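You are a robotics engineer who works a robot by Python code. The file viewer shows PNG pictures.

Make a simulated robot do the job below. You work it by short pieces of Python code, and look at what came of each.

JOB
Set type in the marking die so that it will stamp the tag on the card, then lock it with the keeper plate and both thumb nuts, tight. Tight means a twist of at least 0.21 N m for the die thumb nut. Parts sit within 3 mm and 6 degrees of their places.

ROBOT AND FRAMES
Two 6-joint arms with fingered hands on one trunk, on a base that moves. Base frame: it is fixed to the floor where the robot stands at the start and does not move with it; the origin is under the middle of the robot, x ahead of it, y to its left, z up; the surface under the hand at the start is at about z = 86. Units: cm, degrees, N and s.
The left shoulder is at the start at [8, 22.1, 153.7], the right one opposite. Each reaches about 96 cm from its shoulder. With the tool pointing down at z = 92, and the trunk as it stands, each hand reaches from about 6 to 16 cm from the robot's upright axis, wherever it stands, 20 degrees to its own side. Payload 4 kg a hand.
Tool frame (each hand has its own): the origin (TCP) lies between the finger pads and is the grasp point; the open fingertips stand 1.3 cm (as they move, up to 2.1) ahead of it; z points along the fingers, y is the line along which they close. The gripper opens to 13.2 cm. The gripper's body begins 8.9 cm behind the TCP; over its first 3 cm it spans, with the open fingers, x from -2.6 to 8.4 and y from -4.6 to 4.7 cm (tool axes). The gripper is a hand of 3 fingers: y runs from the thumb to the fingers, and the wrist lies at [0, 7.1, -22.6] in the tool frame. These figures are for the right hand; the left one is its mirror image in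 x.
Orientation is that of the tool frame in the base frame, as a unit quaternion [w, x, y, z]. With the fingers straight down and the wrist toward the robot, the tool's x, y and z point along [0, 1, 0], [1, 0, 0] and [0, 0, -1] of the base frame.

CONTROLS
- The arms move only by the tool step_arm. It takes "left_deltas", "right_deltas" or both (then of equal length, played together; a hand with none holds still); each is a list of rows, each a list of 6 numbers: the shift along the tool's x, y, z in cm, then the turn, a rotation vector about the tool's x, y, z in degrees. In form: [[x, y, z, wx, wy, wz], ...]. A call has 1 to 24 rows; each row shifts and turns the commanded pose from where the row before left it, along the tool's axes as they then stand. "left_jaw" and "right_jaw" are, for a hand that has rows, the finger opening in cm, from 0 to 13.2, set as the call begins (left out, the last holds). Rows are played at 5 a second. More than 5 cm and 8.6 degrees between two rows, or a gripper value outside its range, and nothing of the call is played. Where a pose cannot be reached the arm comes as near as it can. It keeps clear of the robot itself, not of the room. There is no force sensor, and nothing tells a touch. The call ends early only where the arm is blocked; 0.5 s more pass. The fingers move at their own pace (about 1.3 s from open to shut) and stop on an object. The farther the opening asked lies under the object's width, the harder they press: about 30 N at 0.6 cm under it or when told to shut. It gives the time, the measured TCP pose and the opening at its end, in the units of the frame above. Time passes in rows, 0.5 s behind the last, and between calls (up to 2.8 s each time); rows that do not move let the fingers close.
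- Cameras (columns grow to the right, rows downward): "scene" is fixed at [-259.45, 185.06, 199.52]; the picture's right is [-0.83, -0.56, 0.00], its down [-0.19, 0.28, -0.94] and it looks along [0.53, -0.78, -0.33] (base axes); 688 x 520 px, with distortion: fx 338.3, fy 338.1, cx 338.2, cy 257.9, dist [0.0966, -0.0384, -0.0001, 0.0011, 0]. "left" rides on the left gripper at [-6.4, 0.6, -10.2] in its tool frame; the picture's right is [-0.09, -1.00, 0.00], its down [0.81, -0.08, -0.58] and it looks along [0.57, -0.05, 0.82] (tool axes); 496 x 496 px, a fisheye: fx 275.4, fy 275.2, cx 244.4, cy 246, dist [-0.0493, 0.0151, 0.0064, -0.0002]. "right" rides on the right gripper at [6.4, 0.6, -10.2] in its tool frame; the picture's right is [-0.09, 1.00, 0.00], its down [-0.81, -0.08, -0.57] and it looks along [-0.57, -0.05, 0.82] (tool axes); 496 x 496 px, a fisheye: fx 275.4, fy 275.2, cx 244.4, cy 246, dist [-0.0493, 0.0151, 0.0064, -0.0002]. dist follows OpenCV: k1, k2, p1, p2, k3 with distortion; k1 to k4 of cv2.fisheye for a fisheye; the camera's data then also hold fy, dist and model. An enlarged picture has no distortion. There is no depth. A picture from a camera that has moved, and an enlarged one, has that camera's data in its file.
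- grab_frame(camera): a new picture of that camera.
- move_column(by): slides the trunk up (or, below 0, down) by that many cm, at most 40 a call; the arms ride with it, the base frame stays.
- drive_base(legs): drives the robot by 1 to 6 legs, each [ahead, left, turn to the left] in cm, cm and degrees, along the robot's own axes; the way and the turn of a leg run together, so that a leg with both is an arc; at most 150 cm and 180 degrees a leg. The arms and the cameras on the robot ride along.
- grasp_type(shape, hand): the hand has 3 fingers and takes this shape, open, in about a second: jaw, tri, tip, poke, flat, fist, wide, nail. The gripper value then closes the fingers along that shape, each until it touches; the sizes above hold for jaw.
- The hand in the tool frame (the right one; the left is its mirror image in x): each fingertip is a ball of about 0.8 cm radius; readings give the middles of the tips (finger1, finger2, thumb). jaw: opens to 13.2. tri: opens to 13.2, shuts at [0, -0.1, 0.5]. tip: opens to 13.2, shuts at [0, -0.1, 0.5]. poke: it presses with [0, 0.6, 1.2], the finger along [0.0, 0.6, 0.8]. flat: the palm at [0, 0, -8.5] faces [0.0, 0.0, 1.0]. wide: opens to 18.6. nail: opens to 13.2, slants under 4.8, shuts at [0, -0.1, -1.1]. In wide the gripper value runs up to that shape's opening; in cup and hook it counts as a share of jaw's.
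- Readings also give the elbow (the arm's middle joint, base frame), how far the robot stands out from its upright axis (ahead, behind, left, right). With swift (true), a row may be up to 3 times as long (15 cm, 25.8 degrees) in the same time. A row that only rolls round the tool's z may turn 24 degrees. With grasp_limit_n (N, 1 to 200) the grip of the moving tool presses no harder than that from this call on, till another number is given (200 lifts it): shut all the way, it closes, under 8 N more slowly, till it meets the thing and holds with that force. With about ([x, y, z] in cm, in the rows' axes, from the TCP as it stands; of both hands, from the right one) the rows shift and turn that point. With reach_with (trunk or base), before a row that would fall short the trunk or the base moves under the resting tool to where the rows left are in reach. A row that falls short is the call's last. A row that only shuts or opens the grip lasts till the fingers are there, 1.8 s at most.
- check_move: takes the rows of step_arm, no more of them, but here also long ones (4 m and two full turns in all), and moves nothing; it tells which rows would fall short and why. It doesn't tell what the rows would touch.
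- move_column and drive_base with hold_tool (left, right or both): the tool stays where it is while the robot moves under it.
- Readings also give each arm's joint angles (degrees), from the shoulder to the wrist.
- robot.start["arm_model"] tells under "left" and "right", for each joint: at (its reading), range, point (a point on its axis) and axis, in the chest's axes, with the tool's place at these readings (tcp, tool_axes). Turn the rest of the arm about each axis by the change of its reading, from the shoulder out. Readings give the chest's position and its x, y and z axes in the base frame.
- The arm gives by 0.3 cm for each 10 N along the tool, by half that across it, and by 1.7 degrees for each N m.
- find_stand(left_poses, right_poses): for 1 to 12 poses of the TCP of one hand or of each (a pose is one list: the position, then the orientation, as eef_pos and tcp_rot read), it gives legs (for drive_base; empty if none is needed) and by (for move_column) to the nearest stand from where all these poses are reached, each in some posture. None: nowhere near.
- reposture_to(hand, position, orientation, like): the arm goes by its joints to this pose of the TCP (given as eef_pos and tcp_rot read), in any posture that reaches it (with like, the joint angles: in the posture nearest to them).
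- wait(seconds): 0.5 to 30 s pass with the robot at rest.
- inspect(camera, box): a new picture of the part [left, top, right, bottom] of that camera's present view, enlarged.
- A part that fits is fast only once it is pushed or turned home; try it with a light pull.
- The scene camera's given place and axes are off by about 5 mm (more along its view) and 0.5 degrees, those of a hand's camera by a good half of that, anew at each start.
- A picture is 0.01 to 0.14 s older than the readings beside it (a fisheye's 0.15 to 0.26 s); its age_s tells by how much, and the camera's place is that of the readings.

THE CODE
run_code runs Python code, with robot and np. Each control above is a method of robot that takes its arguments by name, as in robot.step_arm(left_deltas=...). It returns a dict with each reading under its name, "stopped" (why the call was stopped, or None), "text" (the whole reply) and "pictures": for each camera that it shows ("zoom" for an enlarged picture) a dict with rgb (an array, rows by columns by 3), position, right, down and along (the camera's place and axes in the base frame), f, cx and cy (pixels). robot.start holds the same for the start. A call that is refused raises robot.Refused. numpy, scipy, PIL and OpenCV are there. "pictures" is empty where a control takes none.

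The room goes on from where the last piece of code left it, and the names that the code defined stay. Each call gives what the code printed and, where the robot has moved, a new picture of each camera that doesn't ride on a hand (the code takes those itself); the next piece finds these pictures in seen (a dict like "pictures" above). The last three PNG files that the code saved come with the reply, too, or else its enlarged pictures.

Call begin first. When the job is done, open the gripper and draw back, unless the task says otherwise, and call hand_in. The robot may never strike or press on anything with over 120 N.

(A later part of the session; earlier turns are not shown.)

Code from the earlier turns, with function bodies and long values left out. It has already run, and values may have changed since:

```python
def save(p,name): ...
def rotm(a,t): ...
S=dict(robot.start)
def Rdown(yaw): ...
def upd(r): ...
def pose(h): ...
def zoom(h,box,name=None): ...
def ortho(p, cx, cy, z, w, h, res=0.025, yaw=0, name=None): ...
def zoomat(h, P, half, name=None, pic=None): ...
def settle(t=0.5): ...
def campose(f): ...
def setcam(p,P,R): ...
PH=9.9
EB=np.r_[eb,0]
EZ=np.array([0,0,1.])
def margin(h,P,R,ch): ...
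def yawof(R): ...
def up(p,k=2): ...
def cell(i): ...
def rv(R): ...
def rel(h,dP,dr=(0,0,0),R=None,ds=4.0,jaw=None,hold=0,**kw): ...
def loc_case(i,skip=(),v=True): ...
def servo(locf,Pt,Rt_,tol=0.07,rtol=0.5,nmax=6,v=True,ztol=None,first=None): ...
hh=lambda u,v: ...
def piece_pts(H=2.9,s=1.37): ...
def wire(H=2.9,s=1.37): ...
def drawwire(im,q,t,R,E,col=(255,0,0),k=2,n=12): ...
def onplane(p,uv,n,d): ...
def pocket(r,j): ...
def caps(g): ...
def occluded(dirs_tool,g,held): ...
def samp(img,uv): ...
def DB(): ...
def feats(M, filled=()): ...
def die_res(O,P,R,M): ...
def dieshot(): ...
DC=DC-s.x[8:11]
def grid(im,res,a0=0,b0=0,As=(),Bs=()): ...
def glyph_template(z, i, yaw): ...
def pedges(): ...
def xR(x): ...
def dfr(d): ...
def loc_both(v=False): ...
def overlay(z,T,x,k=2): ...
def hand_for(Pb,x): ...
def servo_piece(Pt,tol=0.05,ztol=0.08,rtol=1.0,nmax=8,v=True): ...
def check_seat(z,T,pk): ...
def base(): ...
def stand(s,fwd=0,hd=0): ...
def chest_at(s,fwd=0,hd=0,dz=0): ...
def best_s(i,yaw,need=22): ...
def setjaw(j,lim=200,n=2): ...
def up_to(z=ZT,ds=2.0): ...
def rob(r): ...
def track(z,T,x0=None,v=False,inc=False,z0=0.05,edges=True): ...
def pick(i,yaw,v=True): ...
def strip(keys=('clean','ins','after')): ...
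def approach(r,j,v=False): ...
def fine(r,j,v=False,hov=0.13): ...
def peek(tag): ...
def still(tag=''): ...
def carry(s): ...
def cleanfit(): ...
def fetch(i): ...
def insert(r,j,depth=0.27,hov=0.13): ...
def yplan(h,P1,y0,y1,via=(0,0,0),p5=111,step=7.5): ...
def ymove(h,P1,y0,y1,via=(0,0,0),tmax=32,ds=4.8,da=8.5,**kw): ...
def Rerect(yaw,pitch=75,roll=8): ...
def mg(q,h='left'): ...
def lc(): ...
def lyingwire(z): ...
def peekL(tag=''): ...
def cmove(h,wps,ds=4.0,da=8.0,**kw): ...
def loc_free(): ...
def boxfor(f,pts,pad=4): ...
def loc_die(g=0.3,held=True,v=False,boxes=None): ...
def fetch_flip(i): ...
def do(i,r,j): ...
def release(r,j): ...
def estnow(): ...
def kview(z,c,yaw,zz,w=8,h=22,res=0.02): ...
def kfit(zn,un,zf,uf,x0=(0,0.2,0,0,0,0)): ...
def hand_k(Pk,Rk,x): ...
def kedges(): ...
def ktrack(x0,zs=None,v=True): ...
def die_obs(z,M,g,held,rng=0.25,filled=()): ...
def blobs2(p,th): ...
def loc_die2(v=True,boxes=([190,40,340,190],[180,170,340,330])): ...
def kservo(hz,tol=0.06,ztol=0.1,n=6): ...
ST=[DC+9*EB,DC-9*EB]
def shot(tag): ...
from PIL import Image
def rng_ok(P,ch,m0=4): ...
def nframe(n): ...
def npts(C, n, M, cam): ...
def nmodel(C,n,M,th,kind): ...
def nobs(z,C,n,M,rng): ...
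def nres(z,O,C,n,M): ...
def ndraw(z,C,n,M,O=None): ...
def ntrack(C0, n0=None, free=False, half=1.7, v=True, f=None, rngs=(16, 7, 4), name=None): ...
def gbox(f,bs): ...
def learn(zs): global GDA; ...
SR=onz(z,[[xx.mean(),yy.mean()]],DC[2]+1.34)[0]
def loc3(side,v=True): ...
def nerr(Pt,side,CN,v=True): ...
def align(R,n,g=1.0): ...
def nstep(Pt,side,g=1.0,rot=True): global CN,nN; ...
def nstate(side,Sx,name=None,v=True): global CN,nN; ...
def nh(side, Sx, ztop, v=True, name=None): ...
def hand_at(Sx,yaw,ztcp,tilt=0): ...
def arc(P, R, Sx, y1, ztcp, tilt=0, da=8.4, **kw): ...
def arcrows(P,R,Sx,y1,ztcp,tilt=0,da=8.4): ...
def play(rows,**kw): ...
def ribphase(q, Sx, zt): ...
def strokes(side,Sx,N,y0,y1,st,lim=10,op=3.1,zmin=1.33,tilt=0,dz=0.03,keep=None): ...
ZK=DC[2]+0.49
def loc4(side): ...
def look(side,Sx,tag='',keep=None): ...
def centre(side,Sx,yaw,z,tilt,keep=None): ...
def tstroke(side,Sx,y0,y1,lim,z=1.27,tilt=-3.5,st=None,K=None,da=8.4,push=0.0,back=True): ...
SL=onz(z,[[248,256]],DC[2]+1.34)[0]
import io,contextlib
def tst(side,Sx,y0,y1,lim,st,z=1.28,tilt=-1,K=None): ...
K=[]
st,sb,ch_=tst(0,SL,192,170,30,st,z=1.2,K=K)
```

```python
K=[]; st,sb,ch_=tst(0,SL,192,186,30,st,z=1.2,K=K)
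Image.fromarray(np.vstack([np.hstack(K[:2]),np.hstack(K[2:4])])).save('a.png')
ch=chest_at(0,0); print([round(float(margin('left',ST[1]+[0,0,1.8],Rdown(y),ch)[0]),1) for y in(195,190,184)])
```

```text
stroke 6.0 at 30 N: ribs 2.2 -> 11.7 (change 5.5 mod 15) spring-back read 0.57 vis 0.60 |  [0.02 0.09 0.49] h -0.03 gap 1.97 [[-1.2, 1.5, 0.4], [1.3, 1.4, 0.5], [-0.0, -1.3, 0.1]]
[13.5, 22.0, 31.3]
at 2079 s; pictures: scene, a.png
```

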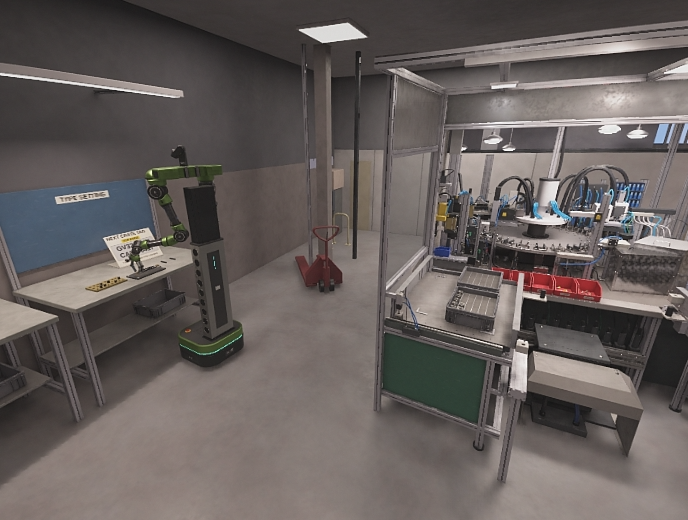

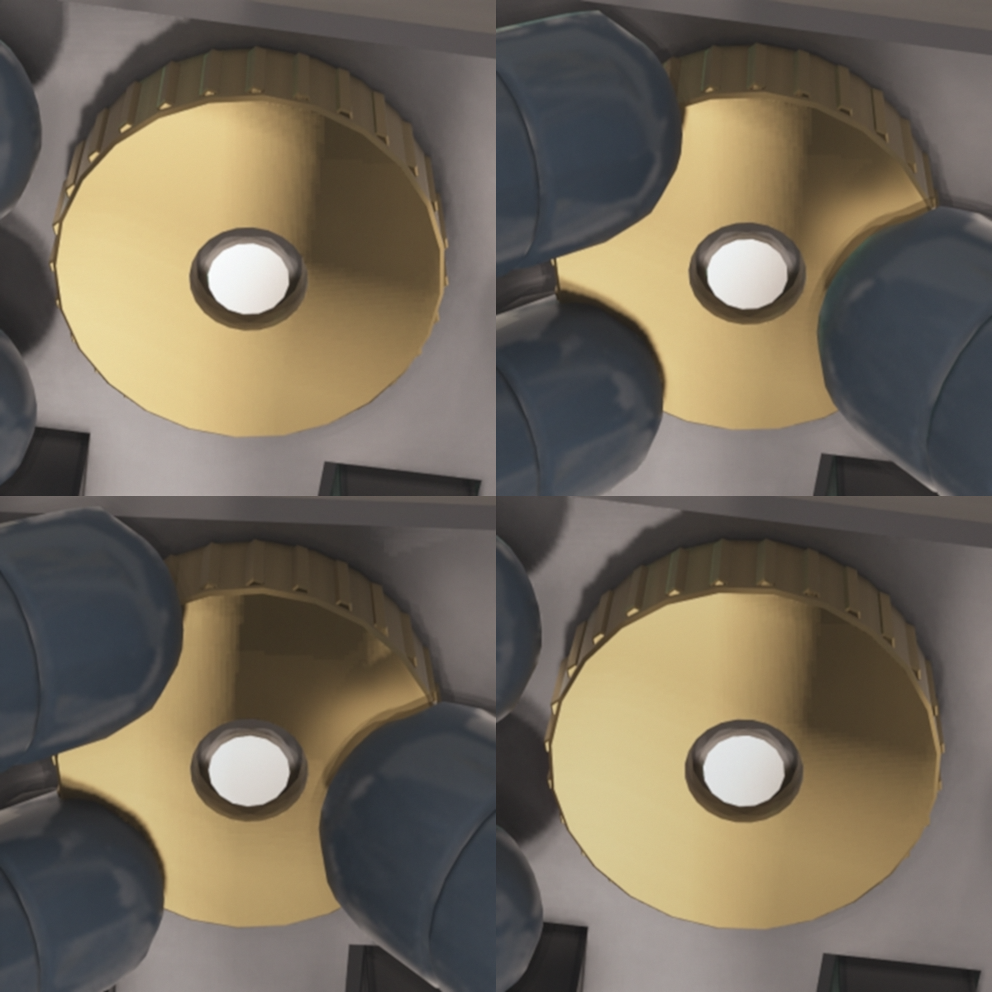

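```python
K=[]; st,sb,ch_=tst(0,SL,192,172,30,st,z=1.2,K=K)
K2=[]; st,sb,ch_=tst(0,SL,192,186,30,st,z=1.2,K=K2)
Image.fromarray(np.vstack([np.hstack(K),np.hstack(K2)])).save('a.png')
```

```text
stroke 20.0 at 30 N: ribs 10.9 -> 6.0 (change 4.9 mod 15) spring-back read 0.74 vis 0.72 |  [-0.31 -0.07  0.49] h -0.06 gap 1.48 [[-1.2, 1.4, 0.6], [1.2, 0.9, 0.6], [0.0, -1.5, 0.0]]
stroke 6.0 at 30 N: ribs 6.0 -> 5.5 (change 0.5 mod 15) spring-back read 0.81 vis 0.72 |  [-0.18  0.01  0.45] h -0.03 gap 1.70 [[-1.2, 1.4, 0.6], [1.2, 1.2, 0.6], [-0.1, -1.4, -0.0]]
at 2103 s; pictures: scene, a.png
```

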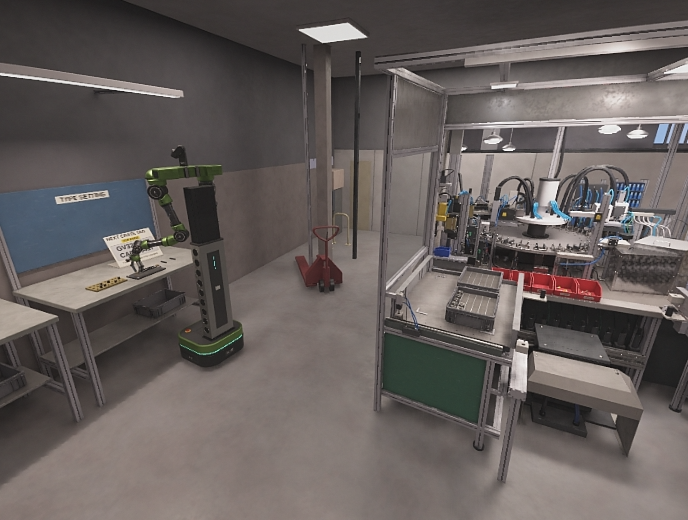

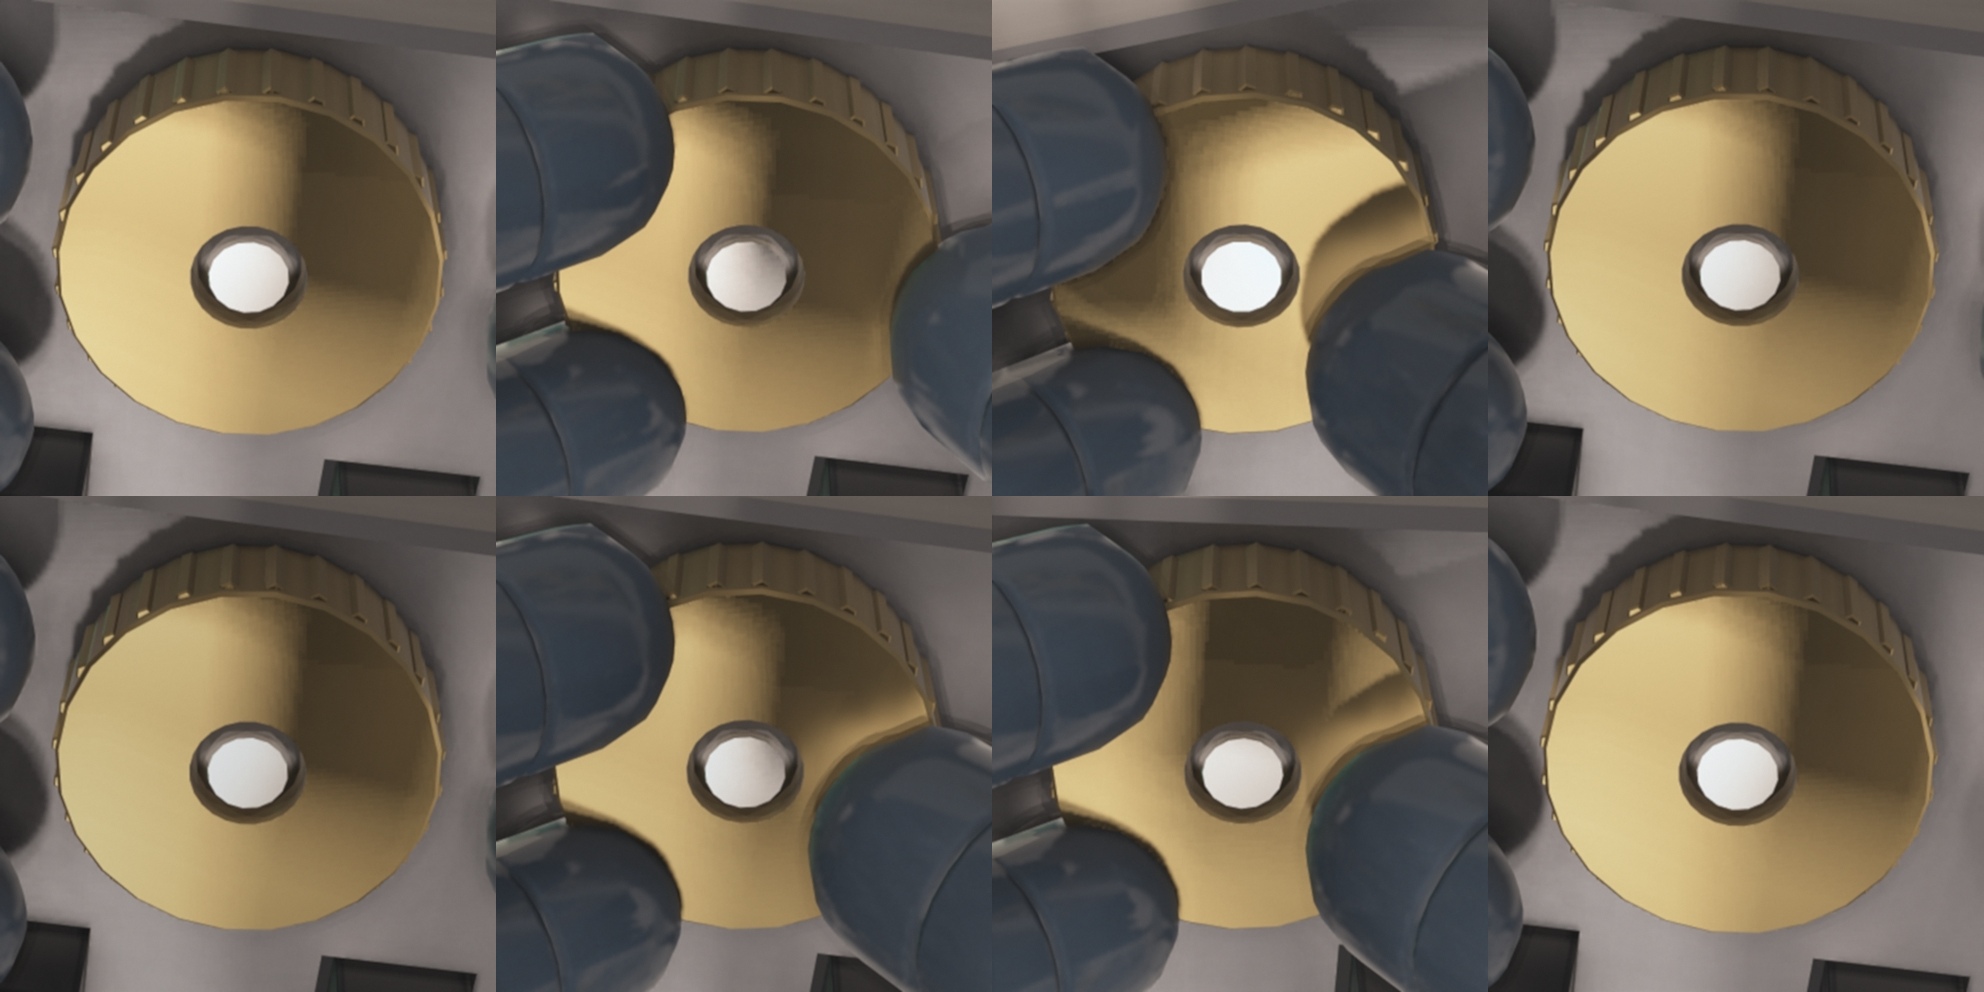

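```python
rel('left',(0,0,5),ds=1.5)
Pr,Rr=pose('right'); Rz=rotm([0,0,1],np.radians(30))
cmove('right',[(Pr+[6,19,0],Rz@Rr)])
print(stand(0,0)); print(pose('left')[0],pose('right')[0])
P,R=pose('left'); Pt,Rt1=hand_at(SR,194,ZK+5.5,-1)
cmove('left',[(Pt,Rt1)],ds=3)
P,R,zs,f=loc3(1); Pt,Rt1=hand_at(SR,194,ZK+2.6,-1); rel('left',Pt-P,rv(Rt1@R.T),R,ds=1.5)
P,R,f,q=look(1,SR,'hover'); save(f,'a.png'); save(q,'b.png')
```

```text
[ 0.37 -0.26  1.6 ]
[30.35 38.27 96.87] [ 48.12 -26.   116.96]
  die2 7 33 0.3 [-0.05 -0.04  0.04]
hover   yaw -166.02 (read -166.03) rib 4.7 axis-in-tool [-0.22 -0.08  1.72] h 0.02 gap 3.37 [[-1.2, 2.3, 0.5], [1.2, 2.5, 0.6], [-0.0, -2.6, 0.4]]
at 2112 s; pictures: scene, a.png, b.png
```

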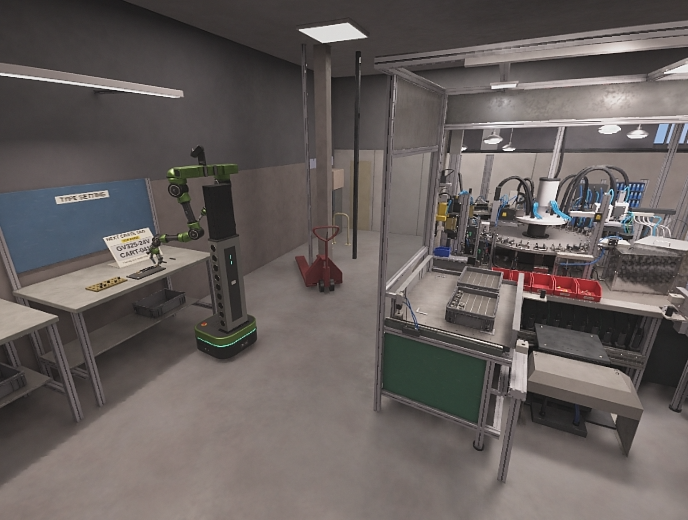

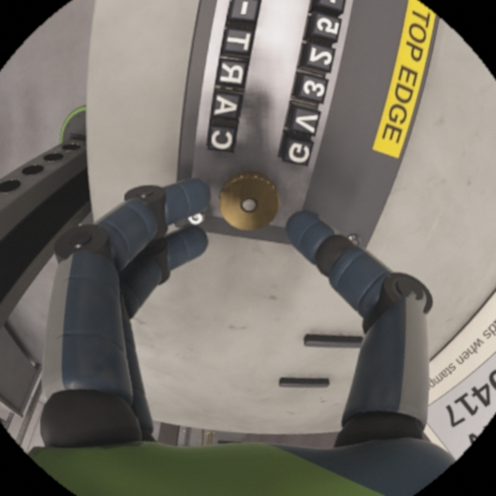

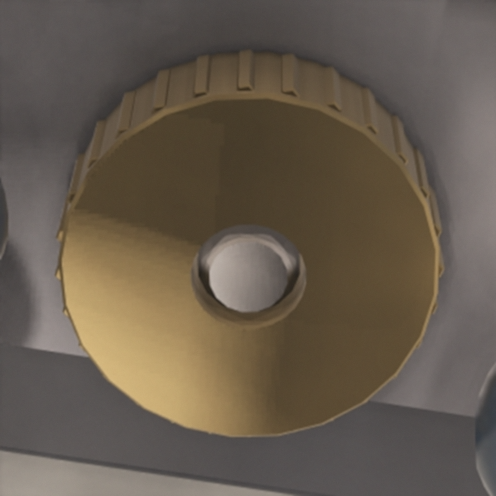

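```python
K=[]; st,sb,ch_=tst(1,SR,194,186,30,(P,R),z=1.2,K=K)
Image.fromarray(np.hstack(K)).save('a.png')
```

```text
stroke 8.0 at 30 N: ribs 4.9 -> 13.3 (change 6.6 mod 15) spring-back read 0.90 vis 0.97 |  [-0.18 -0.04  0.47] h -0.00 gap 1.60 [[-1.2, 1.3, 0.6], [1.2, 1.0, 0.6], [0.0, -1.4, 0.0]]
at 2122 s; pictures: scene, a.png
```

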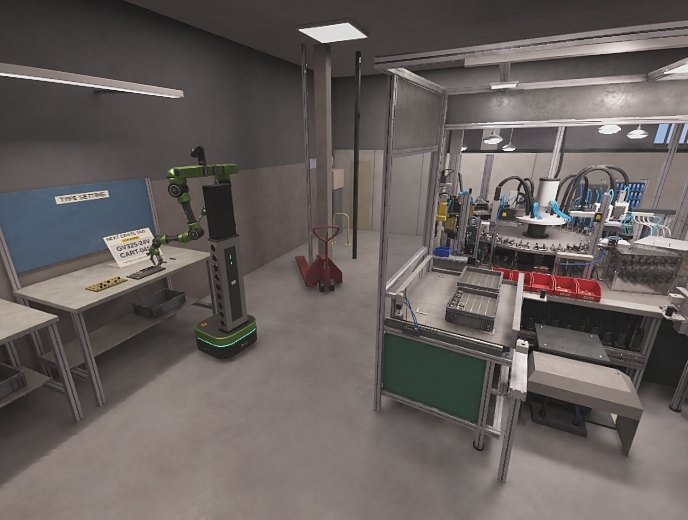

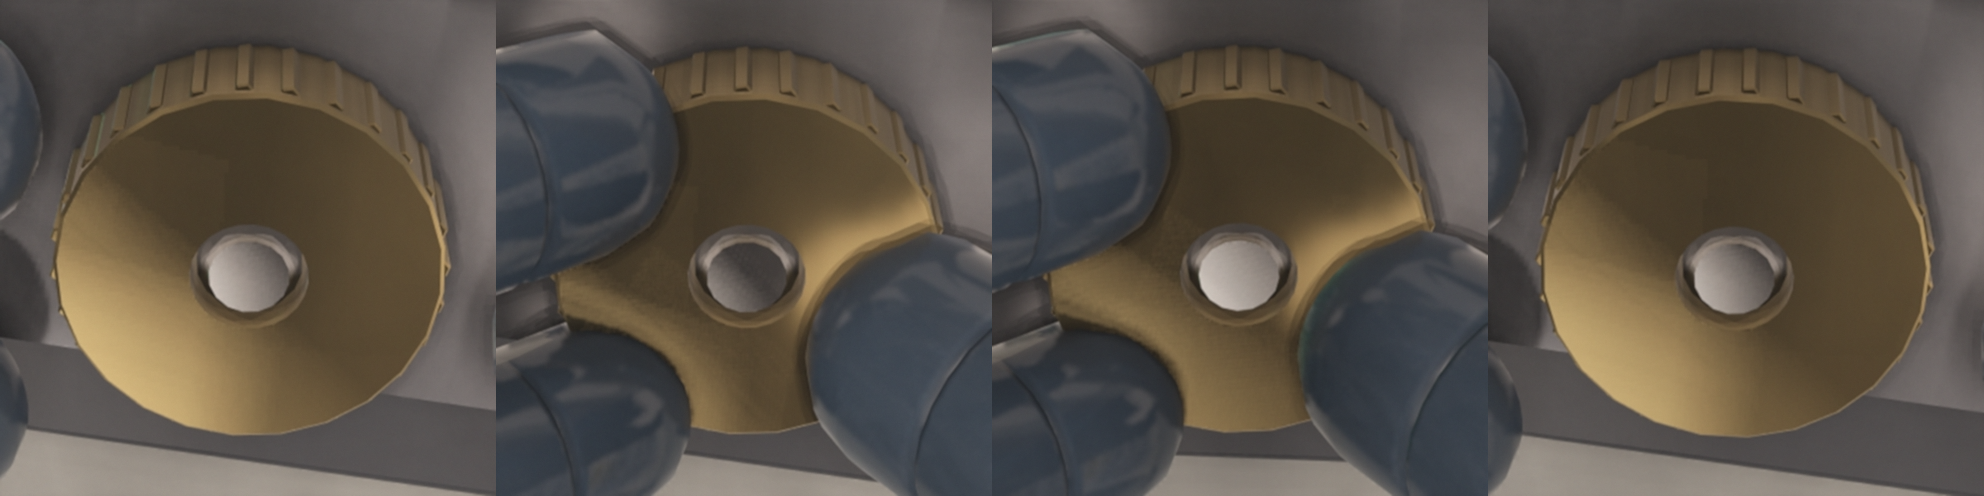

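```python
rel('left',(0,0,5),ds=1.5); setjaw(10,200,4)
cmove('left',[(DC-6*EB+[0,0,14],Rdown(189.9))],ds=3)
P,R,f=estnow(); zs=[]
for b in(6,-6):
    z=zoomat('left',DC+b*EB+1.0*EZ,5.0,pic=f); setcam(z,P,R); zs.append(z)
ims=[ortho(z,*(DC+b*EB)[:2],DC[2]+1.5,12,9,res=0.02,yaw=PH) for z,b in zip(zs,(6,-6))]
im=np.hstack(ims); Image.fromarray(np.vstack([im,im[:,::-1]])).save('a.png'); save(f,'b.png')
zoom('scene',[98,225,168,275],'c.png');
```

```text
at 2127 s; pictures: scene, a.png, b.png, c.png
```

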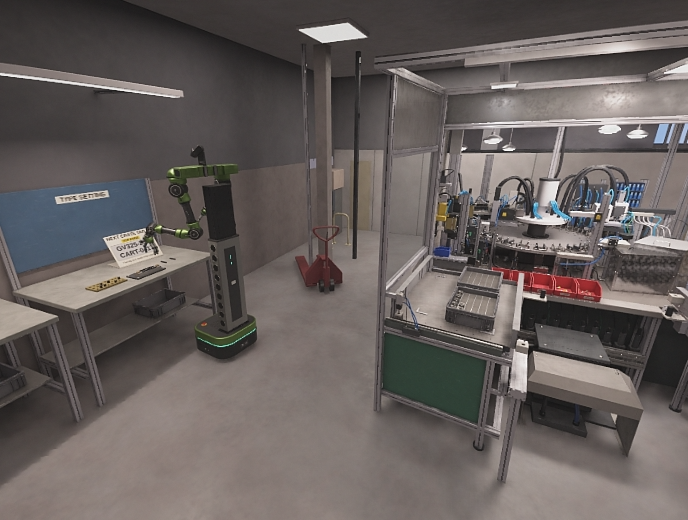

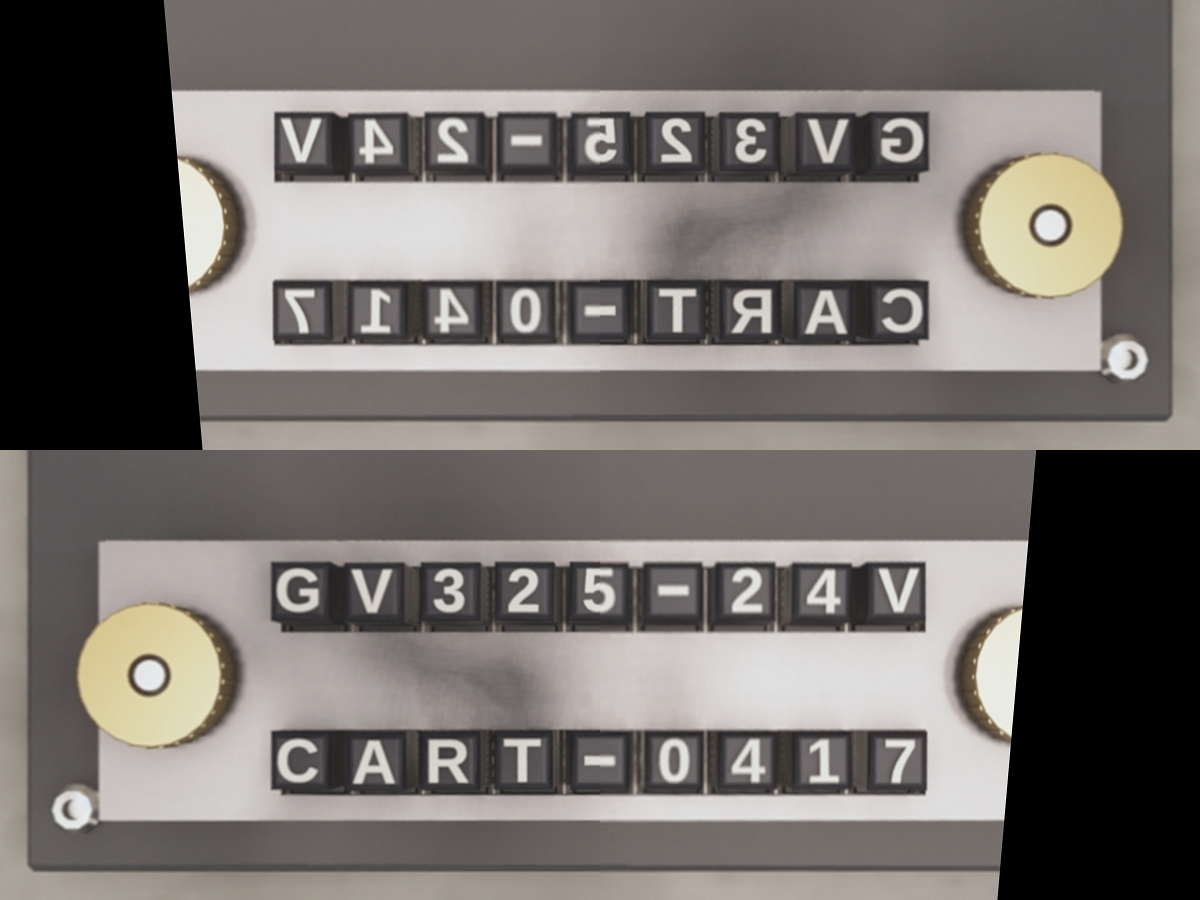

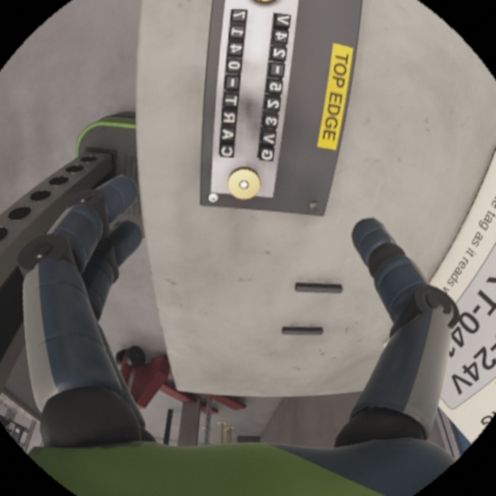

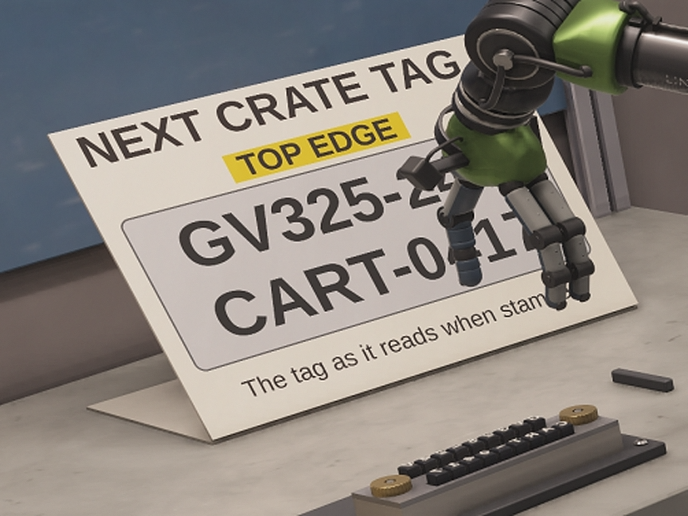

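```python
setjaw(13.2,200,4)
cmove('left',[(np.array([36,33,113.]),Rdown(180))],ds=3)
upd(robot.drive_base(legs=[[-12,0,0]])); settle(1)
print(pose('left')[0],pose('right')[0],S['left_finger_gap'],S['right_finger_gap'])
zoom('scene',[125,258,170,285],'a.png'); zoom('scene',[78,222,178,298],'b.png');
```

```text
[ 24.04  32.83 113.05] [ 36.19 -26.21 116.81] 13.13 13.21
at 2132 s; pictures: scene, a.png, b.png
```

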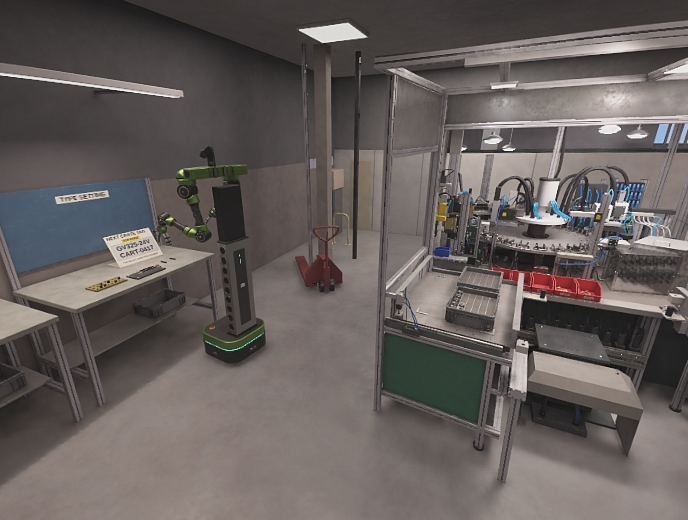

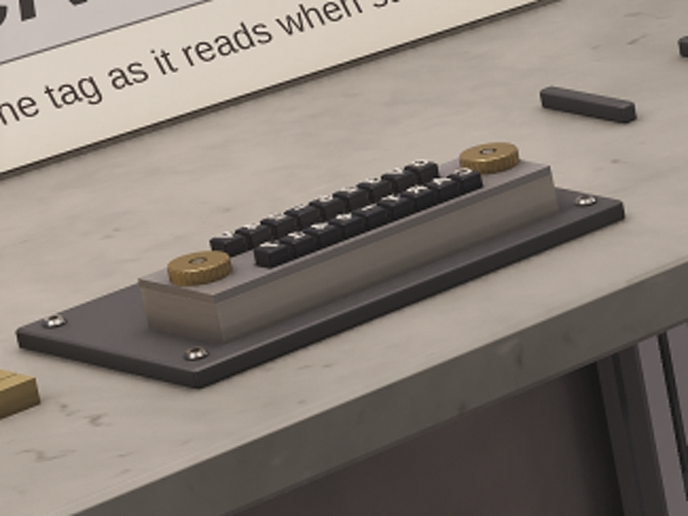

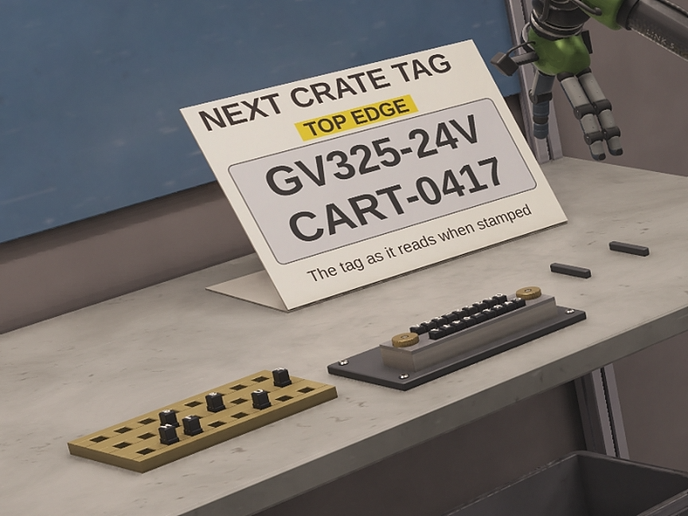

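Request:
hand_in()

```text
Handed in.
```

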